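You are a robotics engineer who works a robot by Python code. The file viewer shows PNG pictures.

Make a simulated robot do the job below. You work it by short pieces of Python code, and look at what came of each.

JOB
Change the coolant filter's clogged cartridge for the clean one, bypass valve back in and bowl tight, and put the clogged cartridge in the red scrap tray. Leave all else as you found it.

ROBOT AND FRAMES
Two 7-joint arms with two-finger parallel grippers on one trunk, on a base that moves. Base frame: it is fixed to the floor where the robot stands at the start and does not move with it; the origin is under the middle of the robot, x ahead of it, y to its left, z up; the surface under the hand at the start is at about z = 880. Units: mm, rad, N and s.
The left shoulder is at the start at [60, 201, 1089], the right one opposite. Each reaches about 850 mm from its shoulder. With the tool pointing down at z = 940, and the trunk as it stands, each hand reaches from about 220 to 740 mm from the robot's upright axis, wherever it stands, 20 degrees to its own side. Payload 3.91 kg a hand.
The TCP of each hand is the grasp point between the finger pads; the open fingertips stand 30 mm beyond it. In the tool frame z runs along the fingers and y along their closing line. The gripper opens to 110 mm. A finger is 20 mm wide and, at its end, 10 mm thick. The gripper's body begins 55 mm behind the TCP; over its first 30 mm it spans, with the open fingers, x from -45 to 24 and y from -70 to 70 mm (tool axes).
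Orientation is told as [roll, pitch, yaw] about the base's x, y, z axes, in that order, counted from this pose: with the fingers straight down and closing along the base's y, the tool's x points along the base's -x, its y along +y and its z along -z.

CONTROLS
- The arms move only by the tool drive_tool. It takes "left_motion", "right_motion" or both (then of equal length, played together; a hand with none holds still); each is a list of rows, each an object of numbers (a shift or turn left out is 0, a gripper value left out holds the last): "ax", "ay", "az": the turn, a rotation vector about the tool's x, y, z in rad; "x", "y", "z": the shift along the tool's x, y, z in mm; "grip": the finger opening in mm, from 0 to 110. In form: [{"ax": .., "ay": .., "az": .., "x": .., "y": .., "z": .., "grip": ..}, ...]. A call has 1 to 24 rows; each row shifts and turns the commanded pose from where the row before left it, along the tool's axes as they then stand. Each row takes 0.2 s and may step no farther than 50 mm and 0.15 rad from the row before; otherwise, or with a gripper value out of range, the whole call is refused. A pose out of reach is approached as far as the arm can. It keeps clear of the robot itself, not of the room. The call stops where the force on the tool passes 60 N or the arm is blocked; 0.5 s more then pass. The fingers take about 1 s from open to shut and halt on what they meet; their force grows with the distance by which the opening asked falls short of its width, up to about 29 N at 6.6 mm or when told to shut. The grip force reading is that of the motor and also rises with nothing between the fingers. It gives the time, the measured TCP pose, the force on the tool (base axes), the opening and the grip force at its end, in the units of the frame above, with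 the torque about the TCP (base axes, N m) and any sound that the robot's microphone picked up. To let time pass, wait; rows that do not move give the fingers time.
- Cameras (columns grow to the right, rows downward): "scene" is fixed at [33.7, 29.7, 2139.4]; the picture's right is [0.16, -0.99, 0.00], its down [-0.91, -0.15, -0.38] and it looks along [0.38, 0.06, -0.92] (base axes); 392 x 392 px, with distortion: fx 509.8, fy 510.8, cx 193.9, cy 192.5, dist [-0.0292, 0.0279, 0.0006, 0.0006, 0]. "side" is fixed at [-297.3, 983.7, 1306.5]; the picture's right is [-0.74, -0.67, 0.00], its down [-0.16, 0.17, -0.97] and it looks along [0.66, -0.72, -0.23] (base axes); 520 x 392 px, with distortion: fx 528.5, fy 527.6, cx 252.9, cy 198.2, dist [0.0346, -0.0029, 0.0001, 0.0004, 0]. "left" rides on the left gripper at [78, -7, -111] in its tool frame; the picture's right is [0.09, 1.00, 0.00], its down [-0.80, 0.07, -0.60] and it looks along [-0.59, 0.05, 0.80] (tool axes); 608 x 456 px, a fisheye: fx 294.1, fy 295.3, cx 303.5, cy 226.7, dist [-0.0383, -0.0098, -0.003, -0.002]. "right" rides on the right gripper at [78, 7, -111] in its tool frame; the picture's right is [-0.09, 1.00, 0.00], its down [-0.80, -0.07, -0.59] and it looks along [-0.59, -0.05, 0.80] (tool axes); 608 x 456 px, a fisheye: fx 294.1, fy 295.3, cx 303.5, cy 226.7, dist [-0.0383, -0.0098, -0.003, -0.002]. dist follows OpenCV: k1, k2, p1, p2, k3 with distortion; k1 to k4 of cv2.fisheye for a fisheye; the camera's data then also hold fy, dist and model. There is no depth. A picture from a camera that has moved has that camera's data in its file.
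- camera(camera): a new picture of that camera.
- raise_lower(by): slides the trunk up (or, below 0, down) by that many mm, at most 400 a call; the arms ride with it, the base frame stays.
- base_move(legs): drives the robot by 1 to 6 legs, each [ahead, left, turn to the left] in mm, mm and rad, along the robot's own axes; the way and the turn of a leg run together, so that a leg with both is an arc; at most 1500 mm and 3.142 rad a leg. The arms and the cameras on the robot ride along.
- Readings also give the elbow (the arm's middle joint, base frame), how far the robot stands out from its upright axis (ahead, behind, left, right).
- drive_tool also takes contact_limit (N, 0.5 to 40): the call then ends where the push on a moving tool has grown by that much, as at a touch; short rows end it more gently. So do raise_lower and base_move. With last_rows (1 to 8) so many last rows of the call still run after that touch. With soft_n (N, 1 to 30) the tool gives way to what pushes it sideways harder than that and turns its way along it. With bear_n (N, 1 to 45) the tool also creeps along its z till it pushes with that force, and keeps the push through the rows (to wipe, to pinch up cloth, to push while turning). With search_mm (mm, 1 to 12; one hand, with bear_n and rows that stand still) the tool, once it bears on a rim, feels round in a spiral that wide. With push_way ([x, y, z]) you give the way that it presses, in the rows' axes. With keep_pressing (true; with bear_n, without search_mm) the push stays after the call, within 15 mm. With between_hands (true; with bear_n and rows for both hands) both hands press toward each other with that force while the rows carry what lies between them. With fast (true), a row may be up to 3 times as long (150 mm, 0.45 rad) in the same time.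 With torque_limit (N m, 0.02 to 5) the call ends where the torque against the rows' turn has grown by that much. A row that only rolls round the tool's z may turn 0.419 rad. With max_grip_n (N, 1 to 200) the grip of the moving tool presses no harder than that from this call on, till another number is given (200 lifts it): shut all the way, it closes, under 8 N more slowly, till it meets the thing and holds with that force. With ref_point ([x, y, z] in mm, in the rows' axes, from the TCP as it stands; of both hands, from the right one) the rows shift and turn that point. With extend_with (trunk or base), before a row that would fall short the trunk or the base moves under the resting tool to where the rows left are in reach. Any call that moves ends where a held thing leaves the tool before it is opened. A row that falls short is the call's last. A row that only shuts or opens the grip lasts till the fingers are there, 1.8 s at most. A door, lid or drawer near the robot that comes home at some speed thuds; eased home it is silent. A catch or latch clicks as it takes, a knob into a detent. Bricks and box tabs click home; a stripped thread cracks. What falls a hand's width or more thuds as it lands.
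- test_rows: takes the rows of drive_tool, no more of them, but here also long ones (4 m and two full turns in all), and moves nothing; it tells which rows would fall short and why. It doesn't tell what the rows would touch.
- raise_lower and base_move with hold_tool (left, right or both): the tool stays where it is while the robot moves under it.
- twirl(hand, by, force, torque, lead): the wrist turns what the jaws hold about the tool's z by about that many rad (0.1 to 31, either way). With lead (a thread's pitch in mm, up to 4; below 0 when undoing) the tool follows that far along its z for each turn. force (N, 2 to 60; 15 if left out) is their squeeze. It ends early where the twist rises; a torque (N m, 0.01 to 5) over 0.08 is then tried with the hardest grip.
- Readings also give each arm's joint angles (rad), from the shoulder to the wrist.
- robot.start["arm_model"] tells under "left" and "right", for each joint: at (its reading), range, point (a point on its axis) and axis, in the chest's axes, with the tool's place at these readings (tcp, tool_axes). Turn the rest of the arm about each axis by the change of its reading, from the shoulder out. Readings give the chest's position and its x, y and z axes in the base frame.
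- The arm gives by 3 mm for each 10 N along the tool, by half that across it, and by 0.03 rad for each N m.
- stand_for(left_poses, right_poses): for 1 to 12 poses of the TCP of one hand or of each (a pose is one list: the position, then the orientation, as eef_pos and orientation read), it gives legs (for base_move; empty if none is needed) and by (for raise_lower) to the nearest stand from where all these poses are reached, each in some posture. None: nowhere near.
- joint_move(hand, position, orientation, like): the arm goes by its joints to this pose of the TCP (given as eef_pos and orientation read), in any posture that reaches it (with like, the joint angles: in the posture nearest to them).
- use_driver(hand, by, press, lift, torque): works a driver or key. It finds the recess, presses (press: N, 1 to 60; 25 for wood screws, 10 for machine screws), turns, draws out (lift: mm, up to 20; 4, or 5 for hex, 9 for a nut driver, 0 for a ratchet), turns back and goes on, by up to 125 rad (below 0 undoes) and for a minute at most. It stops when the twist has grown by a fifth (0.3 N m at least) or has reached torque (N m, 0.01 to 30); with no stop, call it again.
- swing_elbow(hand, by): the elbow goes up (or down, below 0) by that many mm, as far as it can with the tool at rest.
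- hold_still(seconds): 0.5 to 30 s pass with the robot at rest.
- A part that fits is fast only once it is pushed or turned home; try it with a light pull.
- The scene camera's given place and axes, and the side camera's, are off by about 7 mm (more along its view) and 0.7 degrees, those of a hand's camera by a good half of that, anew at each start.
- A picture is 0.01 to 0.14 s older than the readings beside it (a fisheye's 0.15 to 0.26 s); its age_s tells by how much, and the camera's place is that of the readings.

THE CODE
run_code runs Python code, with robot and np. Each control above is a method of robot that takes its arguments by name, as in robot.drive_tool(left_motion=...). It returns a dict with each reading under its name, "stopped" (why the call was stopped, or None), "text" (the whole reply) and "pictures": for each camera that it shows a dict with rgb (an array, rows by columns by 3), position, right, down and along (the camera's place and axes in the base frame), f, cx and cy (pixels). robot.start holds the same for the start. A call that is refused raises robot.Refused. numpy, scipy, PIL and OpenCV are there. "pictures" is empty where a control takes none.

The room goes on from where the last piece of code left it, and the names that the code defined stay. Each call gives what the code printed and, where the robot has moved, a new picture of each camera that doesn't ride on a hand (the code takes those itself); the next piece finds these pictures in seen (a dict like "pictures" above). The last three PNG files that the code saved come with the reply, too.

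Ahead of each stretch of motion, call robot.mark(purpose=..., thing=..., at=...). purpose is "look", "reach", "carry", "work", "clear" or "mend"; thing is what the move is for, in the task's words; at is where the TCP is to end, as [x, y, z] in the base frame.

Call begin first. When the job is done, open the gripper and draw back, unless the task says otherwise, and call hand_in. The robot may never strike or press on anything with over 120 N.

Request:
begin()

```text
The code runs in /workdir/runs/start0.
clock: 0.0
left_eef_pos: [392.8, 211.2, 1236.1]
left_orientation: [0.0, 0.004, -0.001]
left_wrist_force: [-0.2, -0.6, 0.1]
left_torque: [-0.03, -0.01, 0.02]
left_opening: 109.9
left_grasp_force: 0.0
left_joint angles: [-0.305, 0.113, 0.026, 1.461, -0.335, 1.679, 0.314]
left_elbow: [97.5, 307.0, 1408.8]
right_eef_pos: [421.2, -145.4, 1247.1]
right_orientation: [-0.001, 0.003, -0.001]
right_wrist_force: [-0.7, -0.6, -0.6]
right_torque: [0.0, 0.01, 0.04]
right_opening: 109.6
right_grasp_force: 0.1
right_joint angles: [-0.41, 0.265, 0.065, 1.319, -0.33, 1.714, 0.452]
right_elbow: [141.1, -280.8, 1409.3]
trunk travel left (down, up): [-533.0, 57.0]
robot x, y, heading: [2.7, -2.5, -0.004]
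stands out: [471.0, 287.0, 378.0, 355.0]
chest position: [1.7, -0.4, 1088.4]
chest axes: [[1.0, 0.0, -0.0014], [0.0, 1.0, -0.0002], [0.0014, 0.0002, 1.0]]
at 0 s; pictures: scene, side
```

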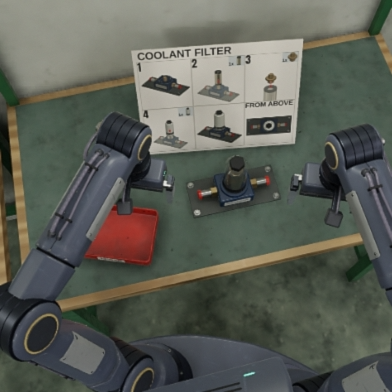

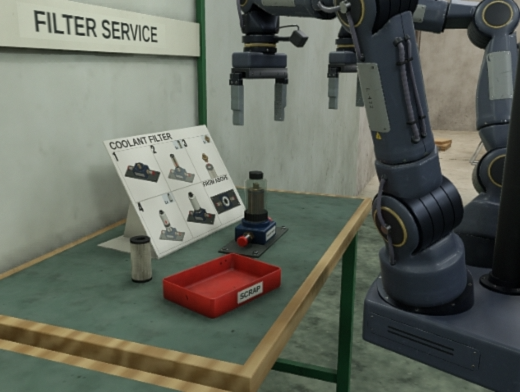

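```python
from PIL import Image
import cv2, json
print({k:v for k,v in robot.start.items() if k not in('pictures','text')})
P={}
for c in ['scene','side','left','right']:
    r=robot.camera(camera=c)
    p=r['pictures'][c]; P[c]=p
    print(c,{k:v for k,v in p.items() if k!='rgb'})
def save(p,name,s=2,box=None):
    im=Image.fromarray(p['rgb'])
    if box: im=im.crop(box)
    im=im.resize((int(im.width*s),int(im.height*s)),Image.LANCZOS); im.save(name)
save(P['left'],'l.png'); save(P['right'],'r.png'); save(P['scene'],'s.png',6,(120,30,320,230))
```

```text
{'stopped': None, 'clock': 0.0, 'left_eef_pos': [392.8, 211.2, 1236.1], 'left_orientation': [0.0, 0.004, -0.001], 'left_wrist_force': [-0.2, -0.6, 0.1], 'left_torque': [-0.03, -0.01, 0.02], 'left_opening': 109.9, 'left_grasp_force': 0.0, 'left_joint angles': [-0.305, 0.113, 0.026, 1.461, -0.335, 1.679, 0.314], 'left_elbow': [97.5, 307.0, 1408.8], 'right_eef_pos': [421.2, -145.4, 1247.1], 'right_orientation': [-0.001, 0.003, -0.001], 'right_wrist_force': [-0.7, -0.6, -0.6], 'right_torque': [0.0, 0.01, 0.04], 'right_opening': 109.6, 'right_grasp_force': 0.1, 'right_joint angles': [-0.41, 0.265, 0.065, 1.319, -0.33, 1.714, 0.452], 'right_elbow': [141.1, -280.8, 1409.3], 'trunk travel left (down, up)': [-533.0, 57.0], 'robot x, y, heading': [2.7, -2.5, -0.004], 'stands out': [471.0, 287.0, 378.0, 355.0], 'chest position': [1.7, -0.4, 1088.4], 'chest axes': [[1.0, 0.0, -0.0014], [0.0, 1.0, -0.0002], [0.0014, 0.0002, 1.0]], 'arm_model': {'left': {'at': [-0.30613, 0.1131, 0.02635, 1.46049, -0.33528, 1.6797, 0.31433], 'range': [[-2.25147, 2.25147], [-1.46608, 2.05949], [-2.56563, 2.56563], [0.03491, 2.6529], [-2.86234, 2.86234], [-2.00713, 2.00713], [-3.00197, 3.00197]], 'point': [[58.7, 146.1, -150.9], [58.4, 201.2, 0.3], [69.2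, 232.5, 96.2], [94.4, 305.5, 319.8], [188.7, 274.8, 330.9], [389.3, 209.6, 354.3], [389.4, 209.6, 284.3]], 'axis': [[-0.0013, 0.3427, 0.9394], [0.3018, 0.8958, -0.3264], [-0.1063, -0.3086, -0.9453], [0.3267, 0.887, -0.3263], [-0.9451, 0.3074, -0.1105], [0.3092, 0.951, 0.0008], [-0.0019, -0.0002, 1.0]], 'slides': [False, False, False, False, False, False, False], 'tcp': [389.7, 209.7, 149.3], 'tool_axes': [[-1.0, 0.0, -0.0019], [0.0, 1.0, 0.0002], [0.0019, 0.0002, -1.0]]}, 'right': {'at': [-0.40945, 0.26616, 0.06458, 1.31877, -0.33057, 1.71391, 0.45152], 'range': [[-2.25147, 2.25147], [-1.46608, 2.05949], [-2.56563, 2.56563], [0.03491, 2.6529], [-2.86234, 2.86234], [-2.00713, 2.00713], [-3.00197, 3.00197]], 'point': [[58.7, -146.4, -150.9], [58.4, -201.6, 0.3], [82.8, -225.2, 95.8], [139.5, -280.2, 318.8], [228.4, -237.1, 333.3], [417.4, -145.5, 363.9], [417.5, -145.5, 293.9]], 'axis': [[0.0013, 0.3431, -0.9393], [-0.3986, 0.8617, 0.3141], [0.2399, -0.2326, 0.9425], [-0.4548, 0.8308, 0.3208], [0.8904, 0.4317, 0.1444], [-0.4362, 0.8999, -0.0003], [0.0017, 0.0005, -1.0]], 'slides': [False, False, False, False, False, False, False], 'tcp': [417.7, -145.4, 158.9], 'tool_axes': [[-1.0, 0.0001, -0.0017], [0.0001, 1.0, 0.0005], [0.0017, 0.0005, -1.0]]}}}
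scene {'position': array([  33.7,   29.7, 2139.4]), 'right': array([ 0.159 , -0.9873,  0.    ]), 'down': array([-0.9112, -0.1468, -0.3849]), 'along': array([ 0.38  ,  0.0612, -0.923 ]), 'f': 509.8, 'cx': 193.9, 'cy': 192.5, 'fy': 510.8, 'dist': array([-0.0292,  0.0279,  0.0006,  0.0006,  0.    ]), 'model': 'radial', 'age_s': 0.023}
side {'position': array([-297.3,  983.7, 1306.5]), 'right': array([-0.7386, -0.6741,  0.    ]), 'down': array([-0.1581,  0.1732, -0.9721]), 'along': array([ 0.6553, -0.718 , -0.2345]), 'f': 528.5, 'cx': 252.9, 'cy': 198.2, 'fy': 527.6, 'dist': array([ 0.0346, -0.0029,  0.0001,  0.0004,  0.    ]), 'model': 'radial', 'age_s': 0.031}
left {'position': array([ 314.3,  203.6, 1348.3]), 'right': array([-8.780e-02,  9.961e-01, -4.000e-04]), 'down': array([0.8014, 0.0709, 0.5939]), 'along': array([ 0.5916,  0.0518, -0.8046]), 'f': 294.1, 'cx': 303.5, 'cy': 226.7, 'fy': 295.3, 'dist': array([-0.0383, -0.0098, -0.003 , -0.002 ]), 'model': 'fisheye', 'age_s': 0.224}
right {'position': array([ 344.5, -138. , 1356.9]), 'right': array([ 0.0876,  0.9961, -0.0012]), 'down': array([ 0.8023, -0.0698,  0.5929]), 'along': array([ 0.5906, -0.053 , -0.8053]), 'f': 294.1, 'cx': 303.5, 'cy': 226.7, 'fy': 295.3, 'dist': array([-0.0383, -0.0098, -0.003 , -0.002 ]), 'model': 'fisheye', 'age_s': 0.192}
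at 0 s; pictures: l.png, r.png, s.png
```

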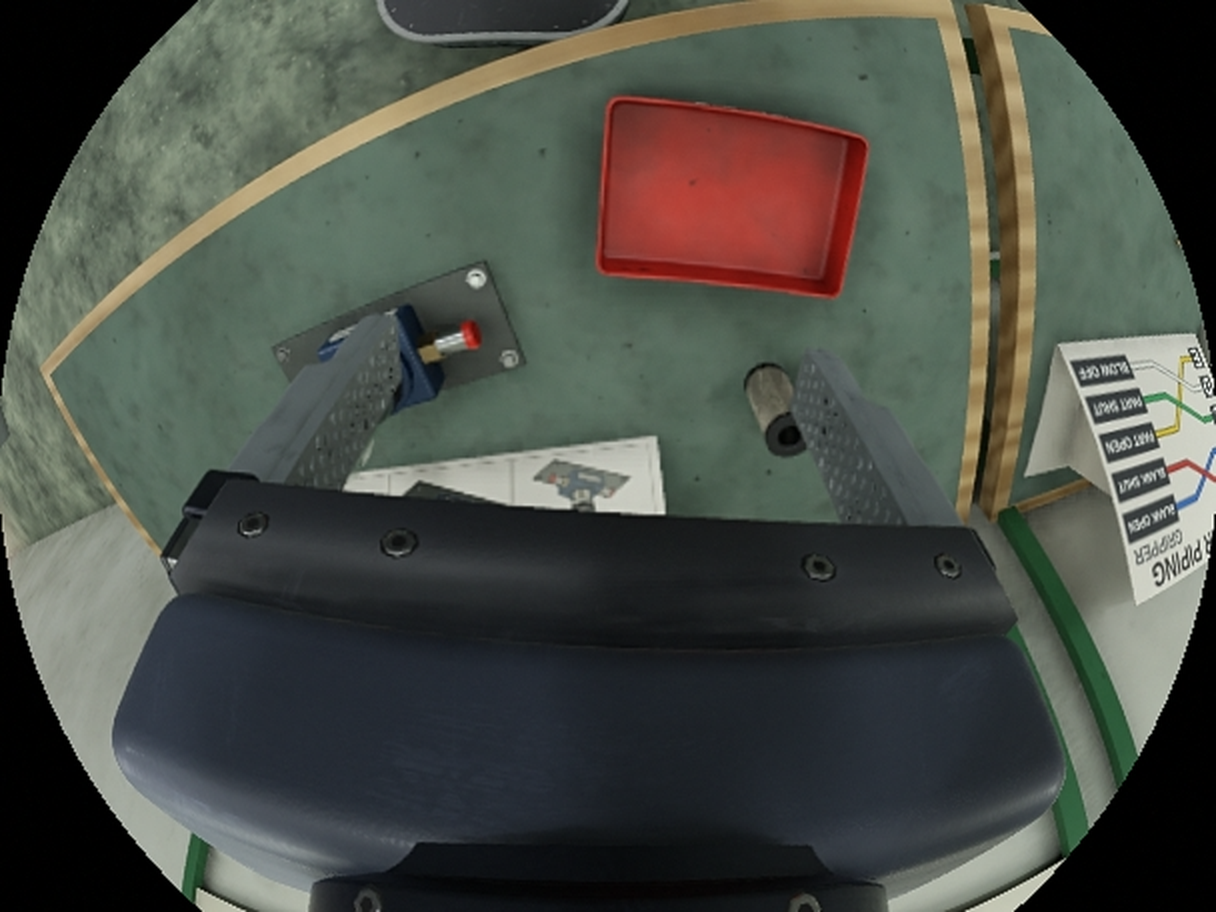

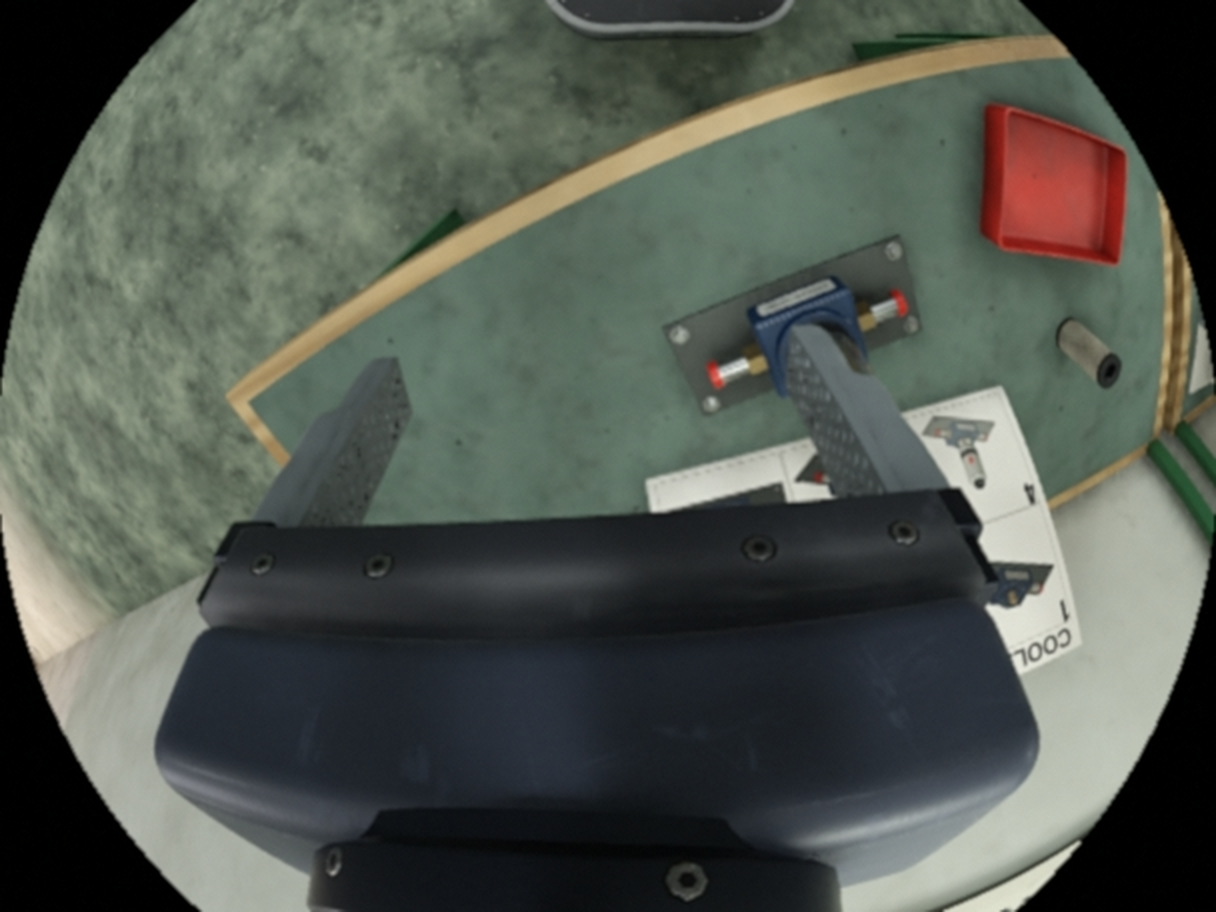

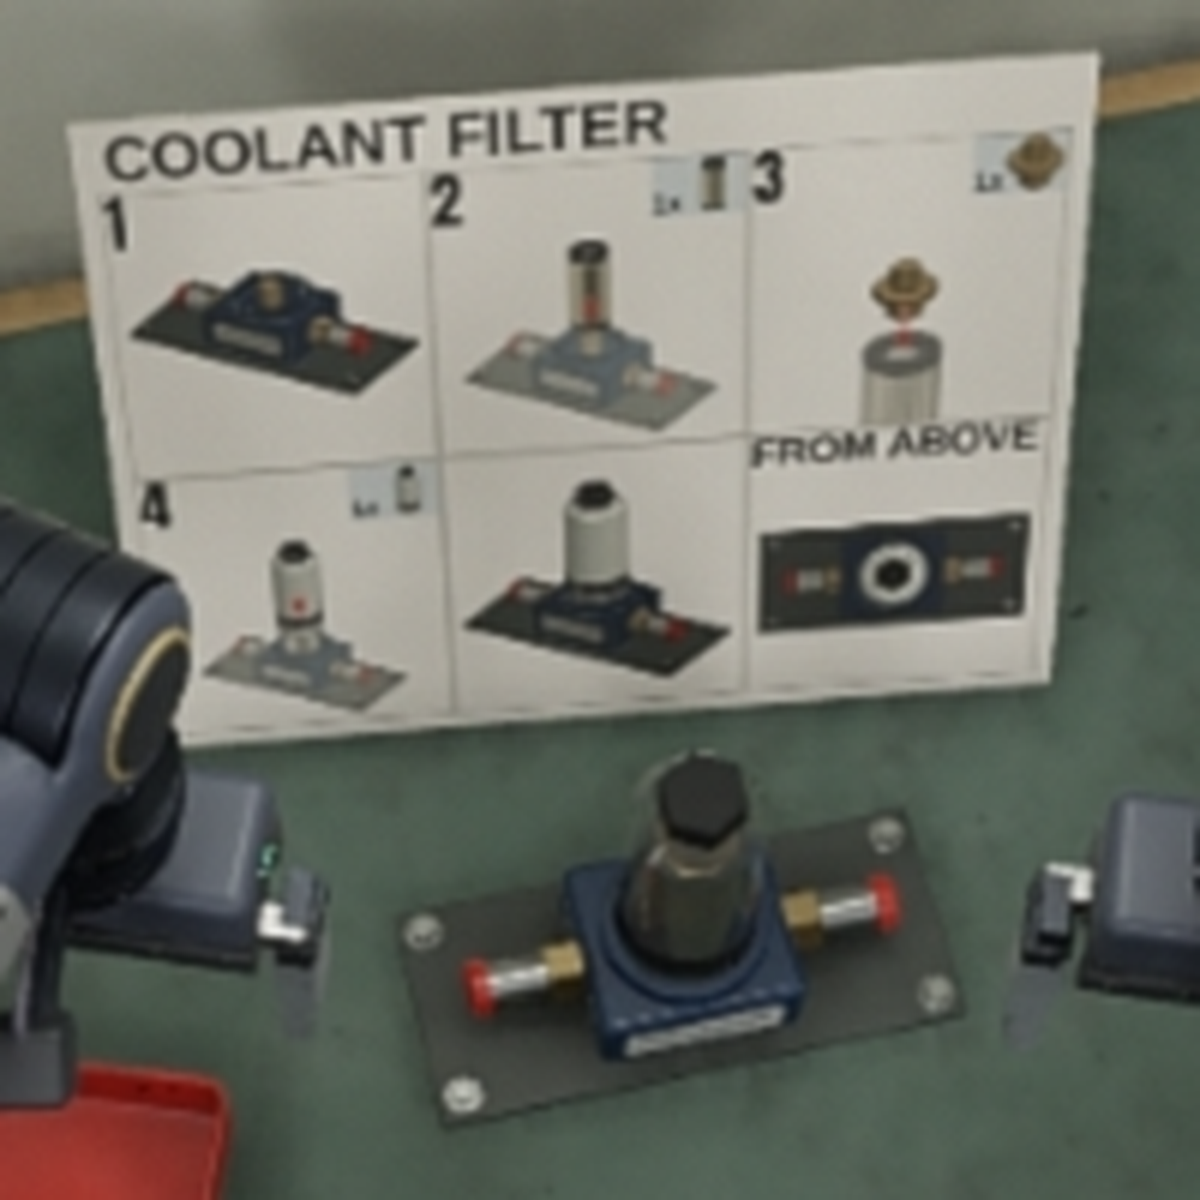

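```python
from scipy.spatial.transform import Rotation as Rot
def avg(c,n=6):
    ps=[robot.camera(camera=c)['pictures'][c] for i in range(n)]
    p=dict(ps[-1]); p['rgb']=np.mean([q['rgb'].astype(float) for q in ps],0).round().astype(np.uint8); return p
def ray(p,u,v):
    K=np.array([[p['f'],0,p['cx']],[0,p['fy'],p['cy']],[0,0,1.]])
    pt=np.array([[[u,v]]],float)
    if p['model']=='fisheye': n=cv2.fisheye.undistortPoints(pt,K,np.array(p['dist'],float))[0,0]
    else: n=cv2.undistortPoints(pt,K,np.array(p['dist'],float))[0,0]
    d=n[0]*np.array(p['right'])+n[1]*np.array(p['down'])+np.array(p['along'])
    return np.array(p['position'],float),d/np.linalg.norm(d)
def onz(p,u,v,z):
    o,d=ray(p,u,v); return o+d*(z-o[2])/d[2]
def proj(p,X):
    X=np.atleast_2d(np.array(X,float))-np.array(p['position'])
    c=np.stack([X@np.array(p['right']),X@np.array(p['down']),X@np.array(p['along'])],1)
    K=np.array([[p['f'],0,p['cx']],[0,p['fy'],p['cy']],[0,0,1.]])
    if p['model']=='fisheye': q=cv2.fisheye.projectPoints(c[None],np.zeros(3),np.zeros(3),K,np.array(p['dist'],float))[0][0]
    else: q=cv2.projectPoints(c,np.zeros(3),np.zeros(3),K,np.array(p['dist'],float))[0][:,0]
    return q
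def tri(obs):
    A=np.zeros((3,3));b=np.zeros(3);R=[]
    for p,u,v in obs:
        o,d=ray(p,u,v);M=np.eye(3)-np.outer(d,d);A+=M;b+=M@o;R.append((o,M))
    X=np.linalg.solve(A,b)
    return X.round(1),[round(float(np.linalg.norm(M@(X-o))),1) for o,M in R]
from PIL import ImageDraw
def crop(p,name,box,s=6,pts=None,grid=10,gain=1.0):
    a=p['rgb']
    if gain!=1: a=(255*(a/255.)**(1/gain)).astype(np.uint8)
    im=Image.fromarray(a).crop(box); im=im.resize((int(im.width*s),int(im.height*s)),Image.BICUBIC)
    d=ImageDraw.Draw(im)
    if grid:
        for u in range((box[0]//grid+1)*grid,box[2],grid):
            x=(u-box[0]+.5)*s; d.line([x,0,x,8],fill='yellow'); d.text((x+2,8),str(u),fill='yellow')
        for v in range((box[1]//grid+1)*grid,box[3],grid):
            y=(v-box[1]+.5)*s; d.line([0,y,8,y],fill='yellow'); d.text((10,y-5),str(v),fill='yellow')
    if pts is not None:
        for u,v in pts:
            x=(u-box[0]+.5)*s;y=(v-box[1]+.5)*s; d.ellipse([x-1.2,y-1.2,x+1.2,y+1.2],fill='cyan')
    im.save(name)
P={c:avg(c) for c in ['scene','side','left','right']}
crop(P['side'],'a.png',(200,150,310,270),9,gain=1.5)
crop(P['side'],'b.png',(95,115,260,295),6)
crop(P['scene'],'c.png',(180,140,290,225),10,gain=1.4)
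```

```text
at 0 s; pictures: a.png, b.png, c.png
```

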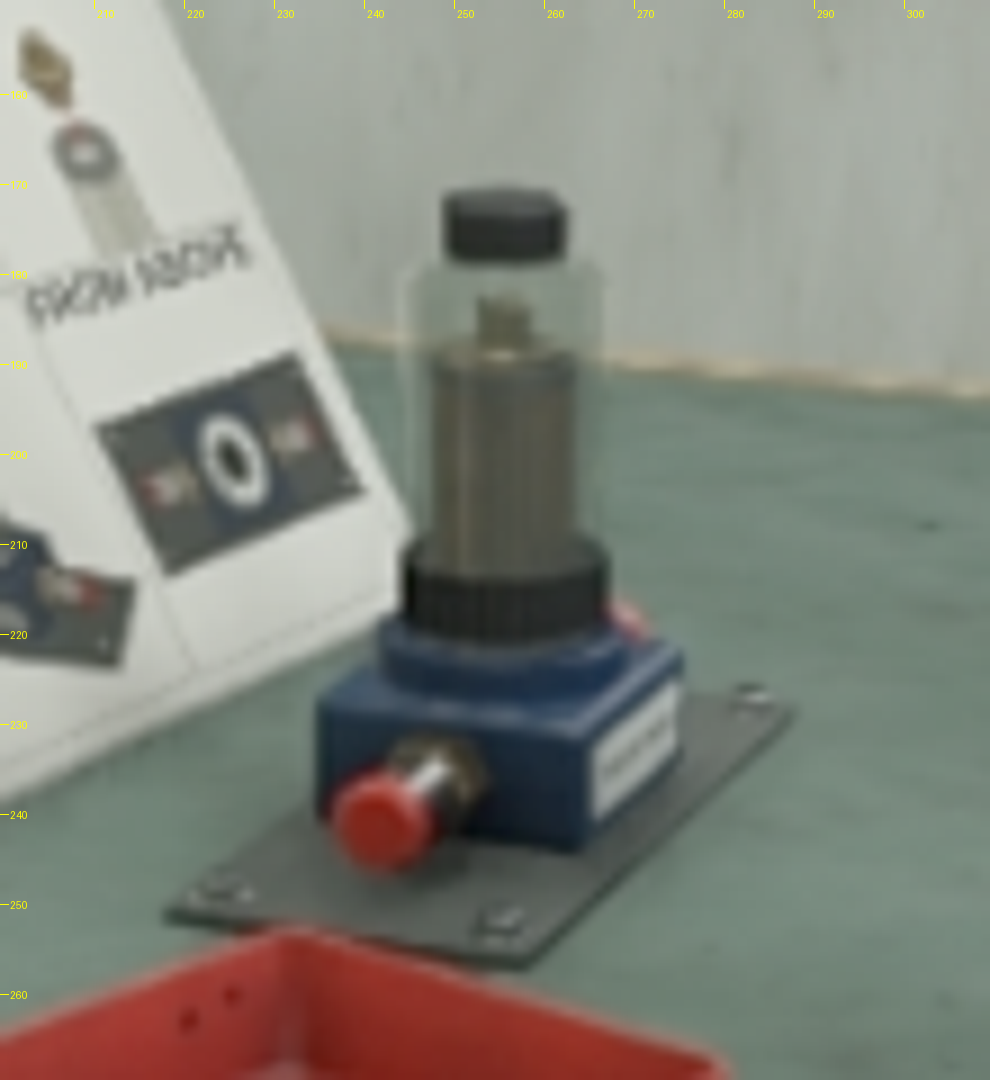

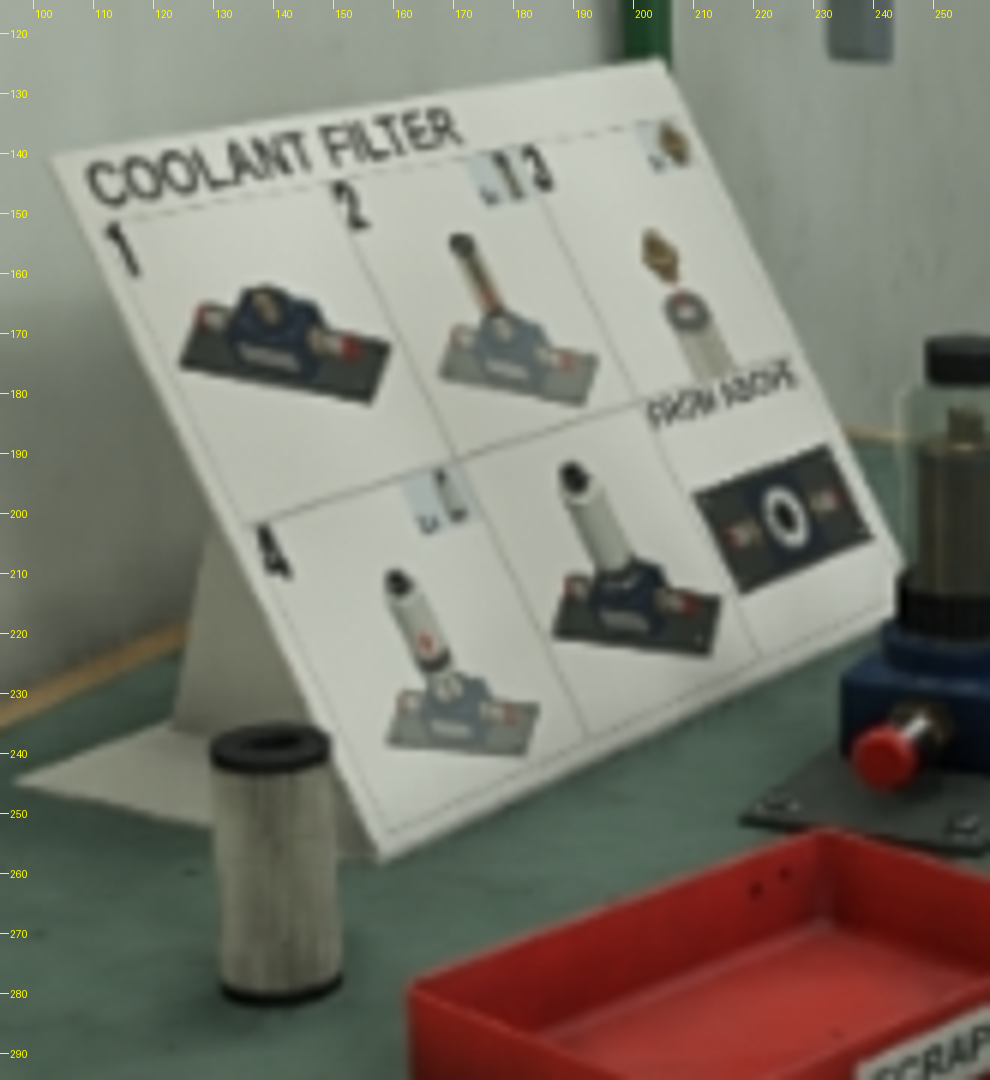

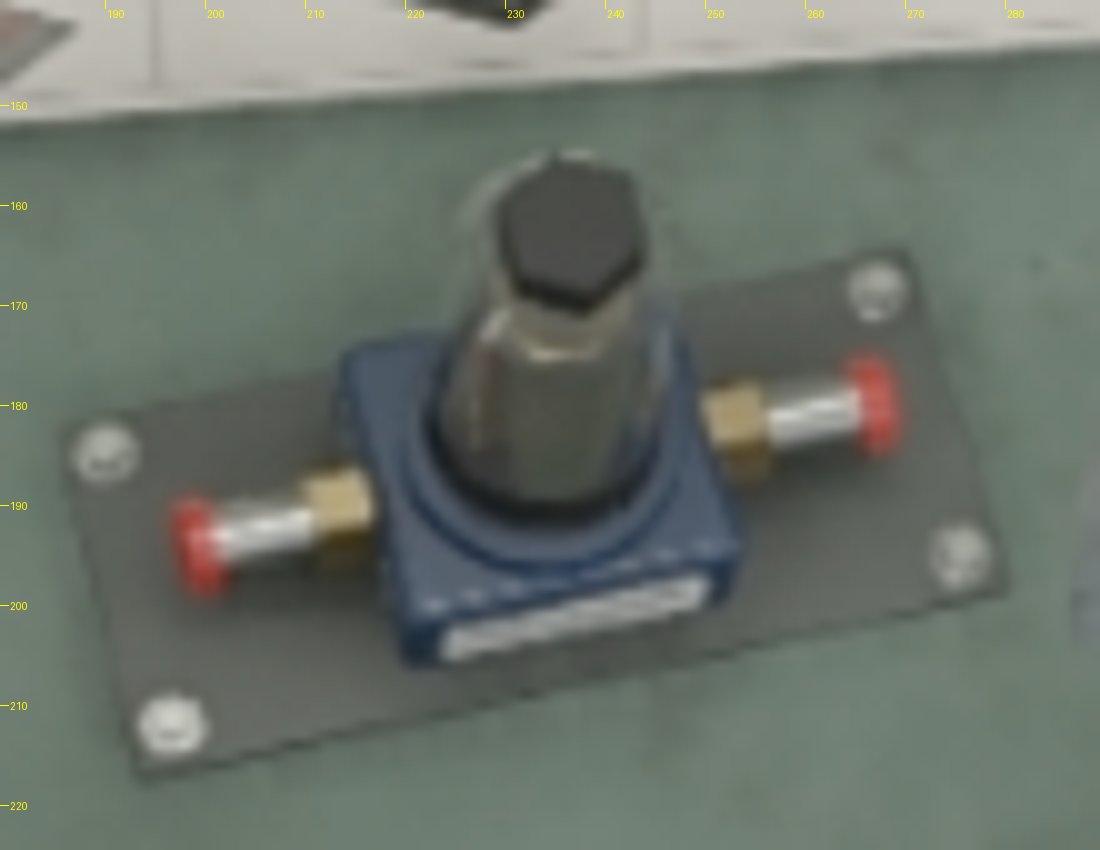

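```python
crop(P['left'],'a.png',(125,115,275,225),8,gain=1.3)
crop(P['right'],'b.png',(320,105,470,215),8,gain=1.3)
crop(P['left'],'c.png',(290,40,450,240),6,gain=1.3)
crop(P['right'],'d.png',(480,40,580,210),7,gain=1.3)
```

```text
at 0 s; pictures: b.png, c.png, d.png
```

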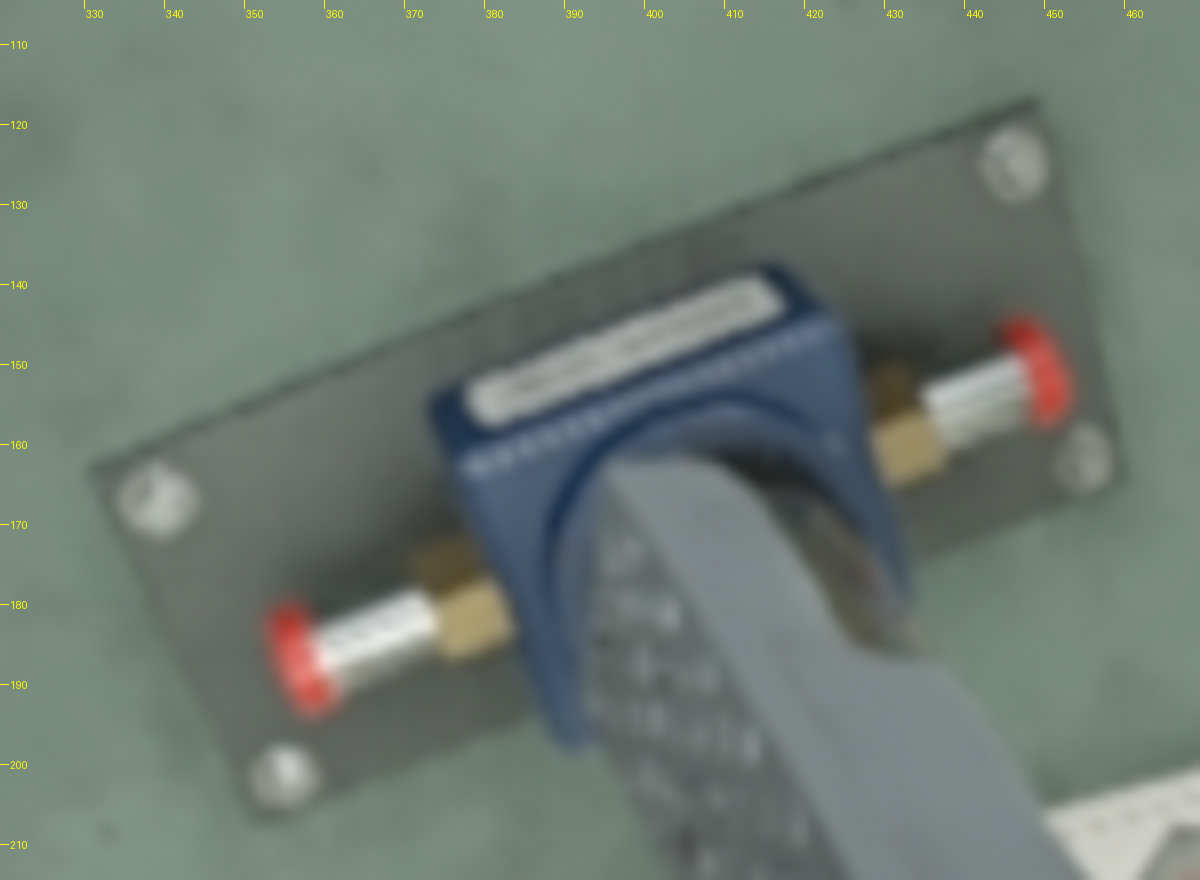

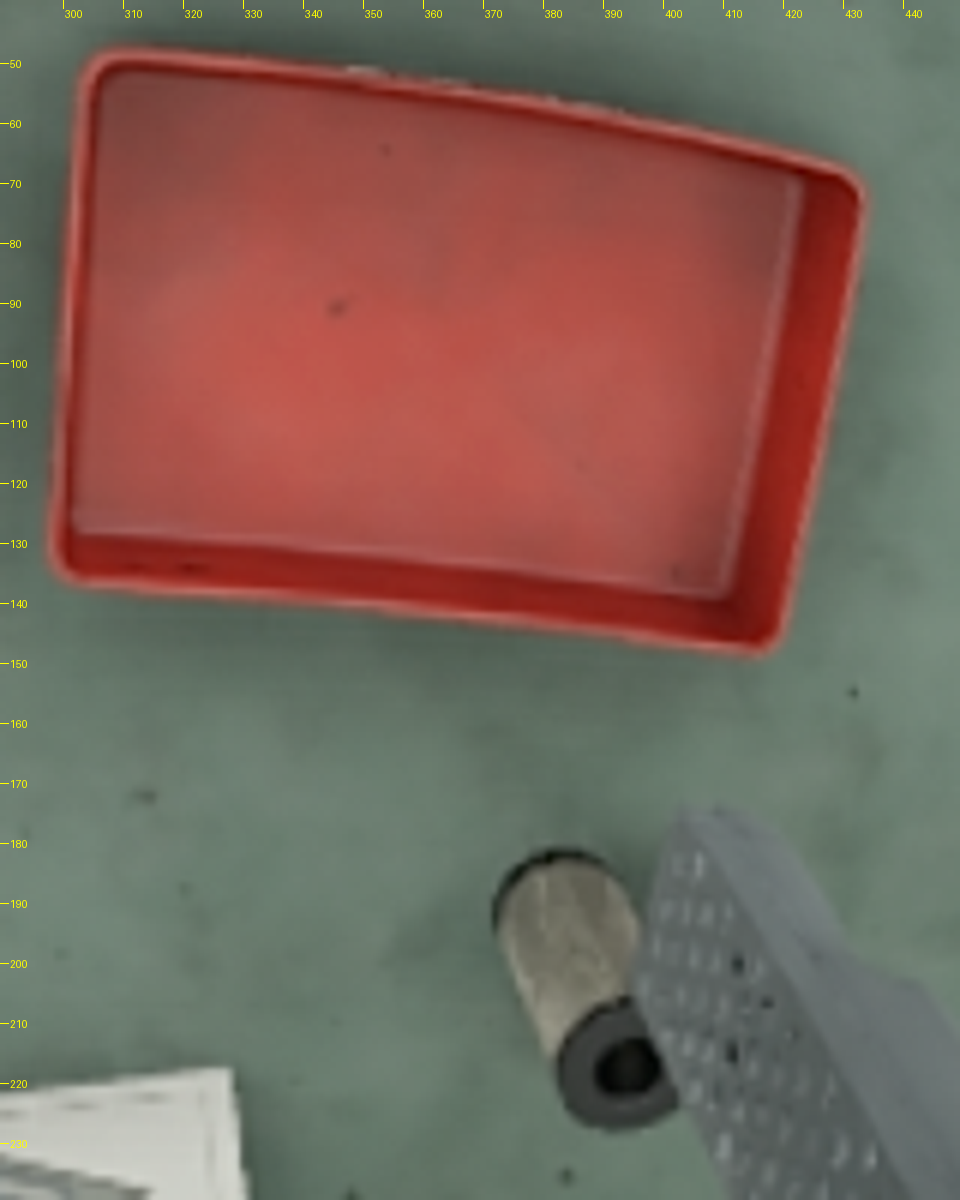

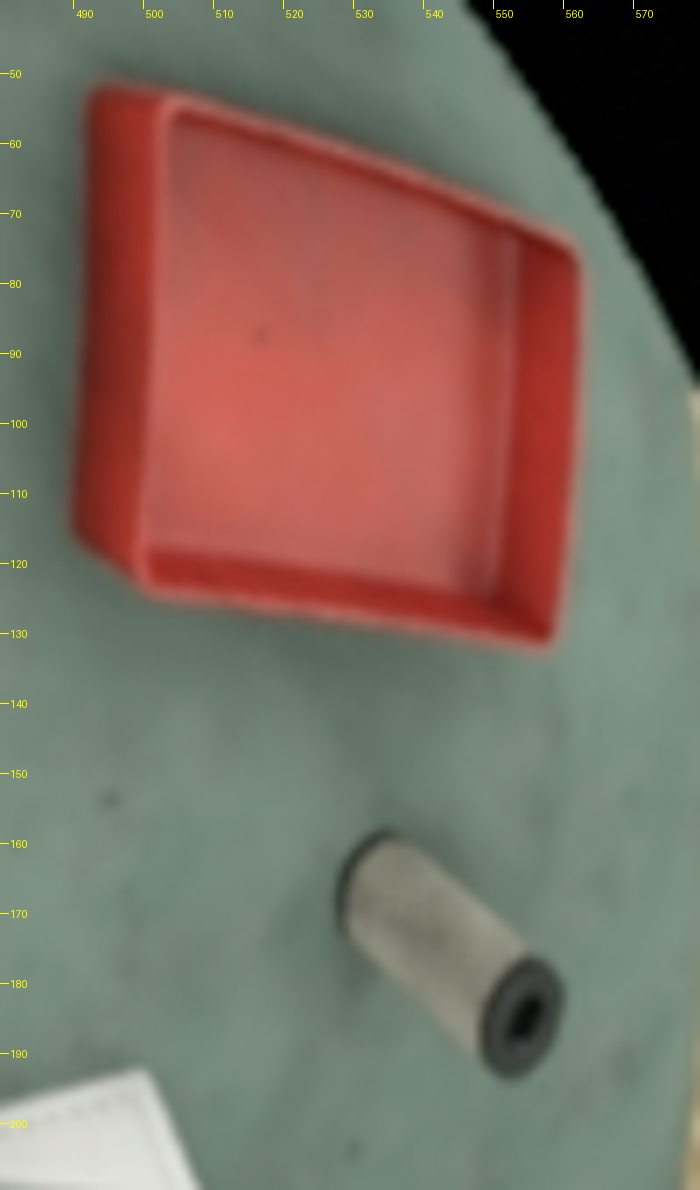

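View /workdir/runs/start0/a.png

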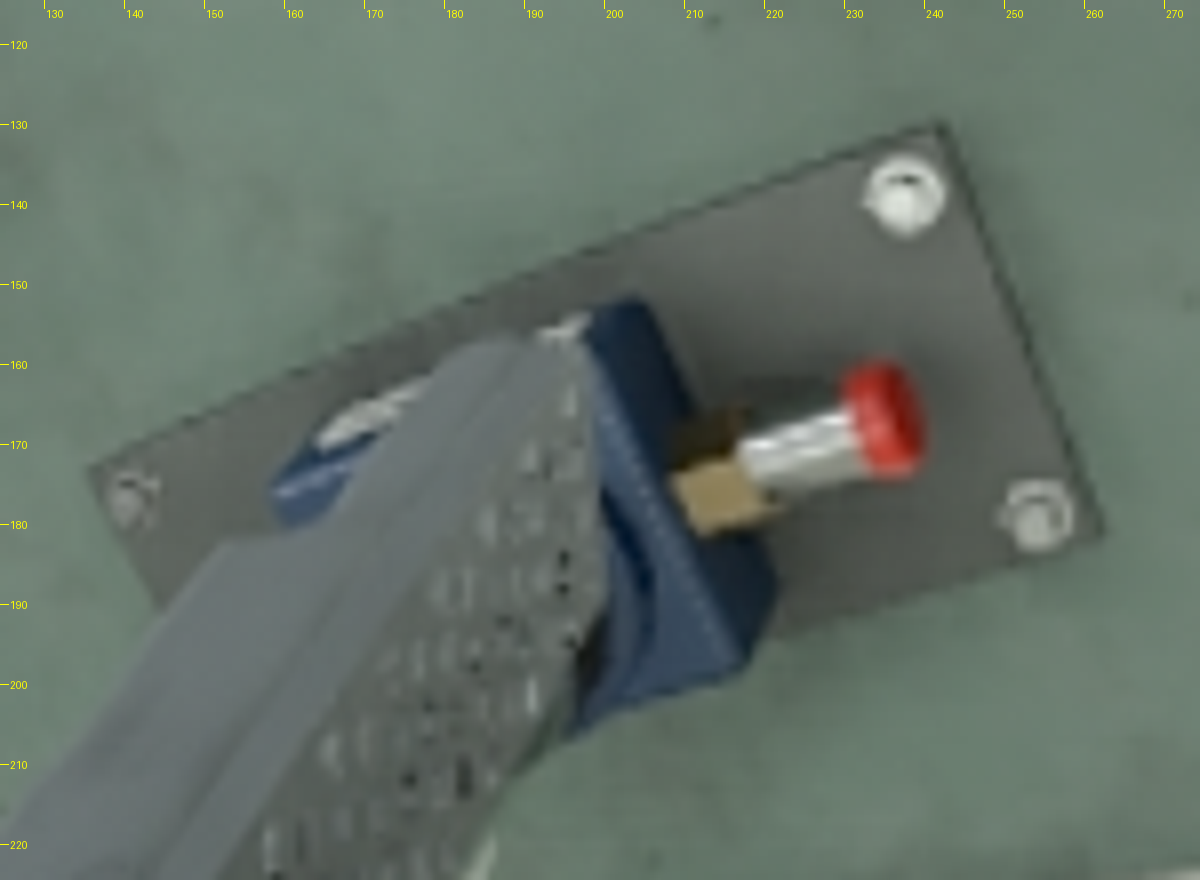

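```python
def px(x,y,box,s): return (box[0]+x/s-.5, box[1]+y/s-.5)
S,D,L,R=P['scene'],P['side'],P['left'],P['right']
sc=lambda x,y:(S,*px(x,y,(180,140),10)); sd=lambda x,y:(D,*px(x,y,(200,150),9)); sd2=lambda x,y:(D,*px(x,y,(95,115),6))
l1=lambda x,y:(L,*px(x,y,(125,115),8)); r1=lambda x,y:(R,*px(x,y,(320,105),8)); l2=lambda x,y:(L,*px(x,y,(290,40),6)); r2=lambda x,y:(R,*px(x,y,(480,40),7))
F={'boltNL':[sc(172,724),sd(500,918),l1(905,195),r1(1015,163)],
'boltFL':[sc(105,452),sd(220,888),l1(1037,515),r1(1083,460)],
'boltNR':[sc(959,555),sd(752,696),l1(131,500),r1(158,499)],
'boltFR':[sc(876,291),r1(284,776)],
'plNL':[sc(138,780),sd(525,962),l1(943,123),r1(1037,98)],
'plFL':[sc(58,427),sd(163,910),l1(1106,535),r1(1130,485)],
'plNR':[sc(1012,590),sd(798,706),l1(85,468),r1(87,468)],
'plFR':[sc(905,246),r1(257,830)],
'redL':[sc(199,547),sd(385,820),l1(884,420),r1(1037,372)],
'knob':[sc(572,222),sd(505,200)],
'cartTop':[sd2(270,742),l2(626,1066),r2(523,1017)],
'trayFR':[sd(297,929),l2(55,580),r2(143,595)],
'trayFL':[sd2(411,988),l2(775,652),r2(553,646)],
'trayNL':[l2(862,178),r2(580,247)],
'trayNR':[l2(90,53),r2(168,98)],
'trayspot':[l2(337,308),r2(260,335)],
'spot':[l2(147,797),r2(111,799)],
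'spot2':[l2(566,1176),r2(354,1148)],
'cardBL':[sd2(382,862),l2(232,1068),r2(148,1070)],
}
for k,o in F.items():
    h=[q for q in o if q[0] is L or q[0] is R]
    print(k,tri(o), tri(h) if len(h)==2 else '')
print('card',tri([(S,*px(68,125,(120,30),6)),sd2(48,157)]),tri([(S,*px(1098,52,(120,30),6)),sd2(662,60)]),onz(S,*px(1050,682,(120,30),6),880))
```

```text
boltNL (array([490.4, 103.6, 888.7]), [8.5, 7.2, 9.1, 2.8]) (array([487.3, 106.4, 880.6]), [2.6, 2.6])
boltFL (array([565.6, 133. , 886.4]), [7.7, 7.1, 8.3, 2.8]) (array([563.3, 135.7, 879.1]), [2.3, 2.3])
boltNR (array([568.8, -96.4, 889.6]), [8.1, 6.9, 7.8, 4.8]) (array([563. , -95.1, 887.4]), [1.6, 1.6])
boltFR (array([643.2, -69.4, 889.7]), [5.8, 5.8]) 
plNL (array([475.9, 110.6, 882.6]), [8.8, 6.6, 9.0, 2.3]) (array([472.6, 113.6, 875.3]), [2.8, 2.8])
plFL (array([572.2, 148.2, 883.2]), [8.8, 6.6, 9.1, 1.9]) (array([569.5, 151.4, 877.5]), [3.4, 3.4])
plNR (array([ 562.7, -111.7,  884.7]), [8.5, 7.0, 7.9, 5.1]) (array([ 556.2, -110.2,  883.5]), [1.6, 1.6])
plFR (array([659.8, -75.7, 886.4]), [5.7, 5.7]) 
redL (array([533.6, 103.5, 907. ]), [8.5, 5.7, 7.7, 2.8]) (array([530. , 106. , 903.4]), [2.4, 2.4])
knob (array([ 573.9,   15.7, 1059.8]), [2.5, 2.5]) 
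cartTop (array([569.3, 373.4, 966.4]), [7.0, 5.5, 4.6]) (array([572.8, 379.2, 955. ]), [2.1, 2.1])
trayFR (array([466.7, 208.2, 919.2]), [4.0, 6.0, 3.7]) (array([467. , 209.3, 912.7]), [4.1, 4.1])
trayFL (array([461.2, 403.2, 917.9]), [3.8, 6.0, 5.1]) (array([464. , 412.6, 904. ]), [3.7, 3.7])
trayNL (array([324.3, 405. , 909.4]), [4.4, 4.4]) (array([324.3, 405. , 909.4]), [4.4, 4.4])
trayNR (array([328.1, 205.9, 915.4]), [4.4, 4.4]) (array([328.1, 205.9, 915.4]), [4.4, 4.4])
trayspot (array([392.5, 278.2, 873.9]), [3.9, 3.9]) (array([392.5, 278.2, 873.9]), [3.9, 3.9])
spot (array([546.4, 242.9, 870. ]), [2.5, 2.5]) (array([546.4, 242.9, 870. ]), [2.5, 2.5])
spot2 (array([679.4, 409. , 866.1]), [1.9, 1.9]) (array([679.4, 409. , 866.1]), [1.9, 1.9])
cardBL (array([636.5, 278.7, 882.5]), [5.5, 4.9, 3.0]) (array([638.9, 280.7, 874.4]), [2.2, 2.2])
card (array([ 787.8,  307.8, 1145. ]), [5.0, 5.0]) (array([ 883.8,  -98.6, 1148.8]), [1.8, 1.8]) [ 743.96543683 -140.40167811  880.        ]
at 0 s; pictures: none, as the robot has not moved
```

```python
r=robot.camera(camera='right'); print(r['text'])
from scipy.optimize import least_squares
R0=np.diag([-1.,1,-1])
def Rof(o): return Rot.from_euler('xyz',o).as_matrix()@R0
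for c in P: P[c]['cam']=c
def corr(p,e):
    A=np.stack([p['right'],p['down'],p['along']],1); U,_,Vt=np.linalg.svd(A); A=U@Vt
    q=dict(p); q['position']=np.array(p['position'])+A@e[:3]
    B=A@Rot.from_rotvec(e[3:]).as_matrix(); q['right'],q['down'],q['along']=B.T
    return q
cams=['scene','side','left','right']
sig={'scene':[4,4,6,.007,.007,.007],'side':[4,4,6,.007,.007,.007],'left':[2.3,2.3,3,.004,.004,.004],'right':[2.3,2.3,3,.004,.004,.004]}
keys=list(F)
x0=np.concatenate([np.zeros(24)]+[tri(F[k])[0] for k in keys])
def res(x):
    E={c:x[6*i:6*i+6]*np.array(sig[c]) for i,c in enumerate(cams)}
    out=list(x[:24])
    for j,k in enumerate(keys):
        X=x[24+3*j:27+3*j]
        for p,u,v in F[k]:
            out+=list((proj(corr(p,E[p['cam']]),X)[0]-[u,v])/(1.0 if k.startswith('tray') and k!='trayspot' else .4))
        if k in('spot','spot2'): out.append((X[2]-880)/4)
    zs=[x[26+3*keys.index(k)] for k in('plNL','plFL','plNR','plFR')]; out+=list((zs-np.mean(zs))/.3)
    out+=[(x[26+3*keys.index(k)]-np.mean(zs)+3.5)/1 for k in ('spot','spot2')]
    zs=[x[26+3*keys.index(k)] for k in('boltNL','boltFL','boltNR','boltFR')]; out+=list((zs-np.mean(zs))/.3)
    return np.array(out)
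s=least_squares(res,x0,loss='soft_l1'); print(s.cost)
E={c:s.x[6*i:6*i+6]*np.array(sig[c]) for i,c in enumerate(cams)}
np.set_printoptions(suppress=True,precision=4,linewidth=150)
for c in cams: print(c,E[c])
XF={k:s.x[24+3*j:27+3*j] for j,k in enumerate(keys)}
for k in keys: print(k,XF[k].round(1))
ctr=np.mean([XF[k] for k in('boltNL','boltFL','boltNR','boltFR')],0);print(ctr)
Dc=corr(D,E['side'])
def onaxisplane(p,u,v,c):
    o,d=ray(p,u,v); n=np.array([c[0]-o[0],c[1]-o[1],0]);n/=np.linalg.norm(n)
    X=o+d*((np.array([c[0],c[1],0])-o)@n)/(d@n); return round(float((X[:2]-np.array(c[:2]))@np.array([n[1],-n[0]])),1),round(float(X[2]),1)
for n,(x,y) in dict(knobTL=(444,200),knobTR=(567,200),knobB=(445,255),bowlL=(408,300),bowlR=(603,300),colTL=(402,556),colTR=(609,556),colB=(403,620),ringT=(380,632),valveTL=(478,300),valveTR=(530,300),flange=(460,347),cartL=(432,358),cartR=(577,358)).items():
    print(n,onaxisplane(Dc,*sd(x,y)[1:],ctr))
for n,(x,y) in dict(TL=(210,742),TR=(331,742),BL=(220,988),BR=(342,984)).items():
    print(n,onaxisplane(Dc,*sd2(x,y)[1:],XF['cartTop']))
```

```text
taken
18.6147359094313
scene [-1.418   1.956  -5.3302 -0.0048 -0.008   0.0115]
side [ 0.8223  0.2529  1.4305 -0.0042  0.0051  0.0003]
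left [-1.508   0.8917  5.0797 -0.0011  0.0013  0.0014]
right [ 1.1686 -0.2039 -2.7637  0.0022  0.0035 -0.0029]
boltNL [485.1 107.9 887.6]
boltFL [559.  136.9 887.5]
boltNR [562.8 -92.  887.6]
boltFR [636.5 -63.  887.5]
plNL [470.2 114.9 882.9]
plFL [566.1 152.  883.1]
plNR [ 556.6 -107.1  883.1]
plFR [653.8 -69.2 883. ]
redL [527.8 107.5 907.3]
knob [ 561.4   22.5 1057.5]
cartTop [565.1 371.6 967.2]
trayFR [463.9 208.5 919. ]
trayFL [458.4 402.3 918.4]
trayNL [324.  398.1 919.8]
trayNR [328.  205.3 921.8]
trayspot [391.1 275.6 882.9]
spot [541.7 241.2 879.5]
spot2 [668.9 401.1 879.6]
cardBL [632.  278.1 883.5]
[560.8575  22.439  887.5405]
knobTL (-16.7, 1057.3)
knobTR (17.1, 1057.4)
knobB (-16.5, 1041.8)
bowlL (-26.7, 1029.1)
bowlR (27.2, 1029.2)
colTL (-28.6, 955.6)
colTR (29.4, 955.7)
colB (-28.4, 936.9)
ringT (-34.9, 933.4)
valveTL (-7.3, 1029.1)
valveTR (7.0, 1029.2)
flange (-12.3, 1015.8)
cartL (-20.1, 1012.6)
cartR (20.1, 1012.7)
TL (-20.9, 969.7)
TR (19.2, 966.8)
BL (-22.1, 880.5)
BR (19.1, 878.2)
at 0 s; pictures: none, as the robot has not moved
```

```python
Sc=corr(S,E['scene'])
for x,y in [(555,155),(627,172),(647,240),(585,293),(515,275),(500,205)]:
    X=onz(Sc,*sc(x,y)[1:],1057.5)-XF['knob']; print(X.round(1),np.hypot(*X[:2]).round(1),np.degrees(np.arctan2(X[1],X[0]))%60)
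st=dict(robot.start)
def upd(r,show=True,hands=('left','right')):
    global st
    st={**st,**{k:v for k,v in r.items() if k!='pictures'}}
    if show:
        for h in hands:
            print(h,r.get(h+'_eef_pos'),r.get(h+'_orientation'),'F',r.get(h+'_wrist_force'),'T',r.get(h+'_torque'),'open',r.get(h+'_opening'),r.get(h+'_grasp_force'),'q',r.get(h+'_joint angles'))
        print('t',r.get('clock'),'stopped:',r.get('stopped'),{k:v for k,v in r.items() if k not in robot.start and k!='pictures'})
    return r
def pose(h): return np.array(st[h+'_eef_pos'],float),Rof(st[h+'_orientation'])
from scipy.spatial.transform import Slerp
def rows_from(poses,grips=None):
    rows=[]
    for i in range(1,len(poses)):
        (p0,A0),(p1,A1)=poses[i-1],poses[i]
        d=A0.T@(p1-p0); w=Rot.from_matrix(A0.T@A1).as_rotvec()
        row=dict(x=float(d[0]),y=float(d[1]),z=float(d[2]),ax=float(w[0]),ay=float(w[1]),az=float(w[2]))
        if grips is not None and grips[i-1] is not None: row['grip']=float(grips[i-1])
        rows.append(row)
    return rows
def path(h,pts,ori=None,grip=None,step=35,rad=40,nmin=3,start=None,rot_end=1.0,rot_start=0.0,grip_from=0.0):
    p0,A0=start if start is not None else pose(h)
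    A1=A0 if ori is None else (Rof(ori) if np.ndim(ori)==1 else ori)
    W=[p0]+[np.array(p,float) for p in pts]
    C=[W[0]]
    for i in range(1,len(W)-1):
        a,b,c=W[i-1],W[i],W[i+1]; la,lc=np.linalg.norm(a-b),np.linalg.norm(c-b)
        ra=min(rad,la*(.5 if i>1 else .9)); rc=min(rad,lc*(.5 if i<len(W)-2 else .9))
        A_=b+(a-b)/la*ra; B_=b+(c-b)/lc*rc
        C+=[(1-t)**2*A_+2*t*(1-t)*b+t*t*B_ for t in np.linspace(0,1,12)]
    C.append(W[-1]); C=np.array(C); sl=np.r_[0,np.cumsum(np.linalg.norm(np.diff(C,axis=0),axis=1)+1e-9)]
    ang=Rot.from_matrix(A0.T@A1).magnitude()
    n=int(max(nmin,np.ceil(sl[-1]*1.3/step),np.ceil(ang*1.3/.14/(rot_end-rot_start)))); n=min(n,24)
    t=(np.arange(n)+.5)/n; v=np.minimum(1,np.minimum(t,1-t)/.25+.1); s=np.r_[0,np.cumsum(v)/v.sum()]
    sp=Slerp([0,1],Rot.from_matrix([A0,A1]))
    poses=[(np.array([np.interp(k*sl[-1],sl,C[:,j]) for j in range(3)]),sp(float(np.clip((k-rot_start)/(rot_end-rot_start),0,1))).as_matrix()) for k in s]
    return rows_from(poses,None if grip is None else [grip if s[i+1]>=grip_from else None for i in range(n)])
def go(h,rows,show=True,**kw):
    return upd(robot.drive_tool(**{h+'_motion':rows},**kw),show,(h,))
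AX=np.array([561,22.4])
rows=path('right',[[*AX,1160],[*AX,1105]],[0,0,.4])
print(len(rows),robot.test_rows(right_motion=rows)['text'])
print(robot.stand_for(left_poses=[[565,372,950,0,0,0],[561,22,990,0,0,-.3],[561,22,1120,0,0,-.3],[392,300,950,0,0,0]],right_poses=[[561,22,1020,0,0,.4],[561,22,1170,0,0,.4],[540,-220,965,0,0,0]])['text'])
```

```text
[17.3  6.4  0. ] 18.5 20.144472227095704
[ 15.4 -11.1   0. ] 18.9 24.26616432078187
[ -1.6 -17.8   0. ] 17.8 24.697273641014192
[-17.4  -5.    0. ] 18.1 15.884579020038842
[-15.2  11.9   0. ] 19.3 22.098555576239022
[ 2.4 17.6  0. ] 17.8 22.36454828928852
11 every row is in reach
legs: [[150.0, -150.0, 0.0], [0.0, 0.0, 0.262]]
by: 0.0
at 0 s; pictures: scene, side
```

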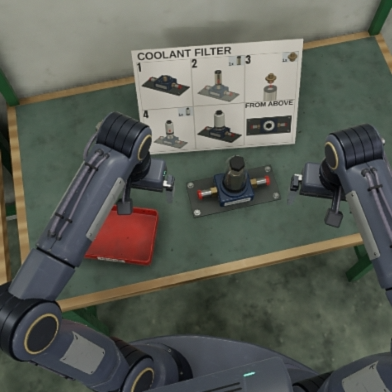

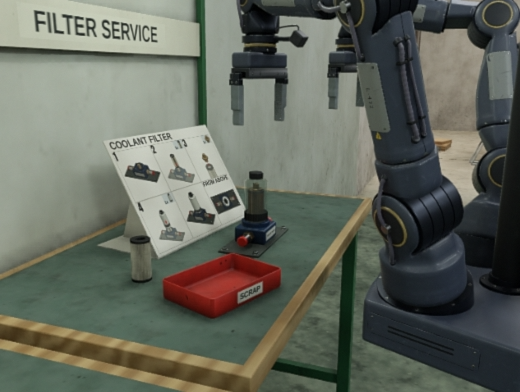

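```python
for h,ps in (('left',[[565,372,950,0,0,0],[561,22,990,0,0,-.3],[561,22,1120,0,0,-.3],[392,300,950,0,0,0]]),('right',[[561,22,1020,0,0,.4],[561,22,1170,0,0,.4],[540,-220,965,0,0,0],[561,22,1020,0,0,-1.2],[561,22,1020,0,0,2]])):
    for p in ps:
        a=robot.stand_for(**{h+'_poses':[p]})['text'].replace('\n',' ')
        b=robot.test_rows(**{h+'_motion':path(h,[p[:3]],p[3:])})['text']
        print(h,p,a,'|',b)
```

```text
left [565, 372, 950, 0, 0, 0] legs: [[0.0, 75.0, 0.0]] by: 0.0 | every row is in reach
left [561, 22, 990, 0, 0, -0.3] legs: [[0.0, -75.0, 0.0]] by: 0.0 | every row is in reach
left [561, 22, 1120, 0, 0, -0.3] legs: [[75.0, -75.0, 0.0]] by: 0.0 | every row is in reach
left [392, 300, 950, 0, 0, 0] legs: [] by: 0.0 | every row is in reach
right [561, 22, 1020, 0, 0, 0.4] legs: [[0.0, 0.0, 0.262]] by: 0.0 | every row is in reach
right [561, 22, 1170, 0, 0, 0.4] legs: [[75.0, 0.0, 0.0], [0.0, 0.0, 0.262]] by: 0.0 | every row is in reach
right [540, -220, 965, 0, 0, 0] legs: [] by: 0.0 | every row is in reach
right [561, 22, 1020, 0, 0, -1.2] legs: [[0.0, 0.0, 0.262]] by: 0.0 | every row is in reach
right [561, 22, 1020, 0, 0, 2] legs: [[0.0, 0.0, 0.262]] by: 0.0 | every row is in reach
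at 0 s; pictures: scene, side
```

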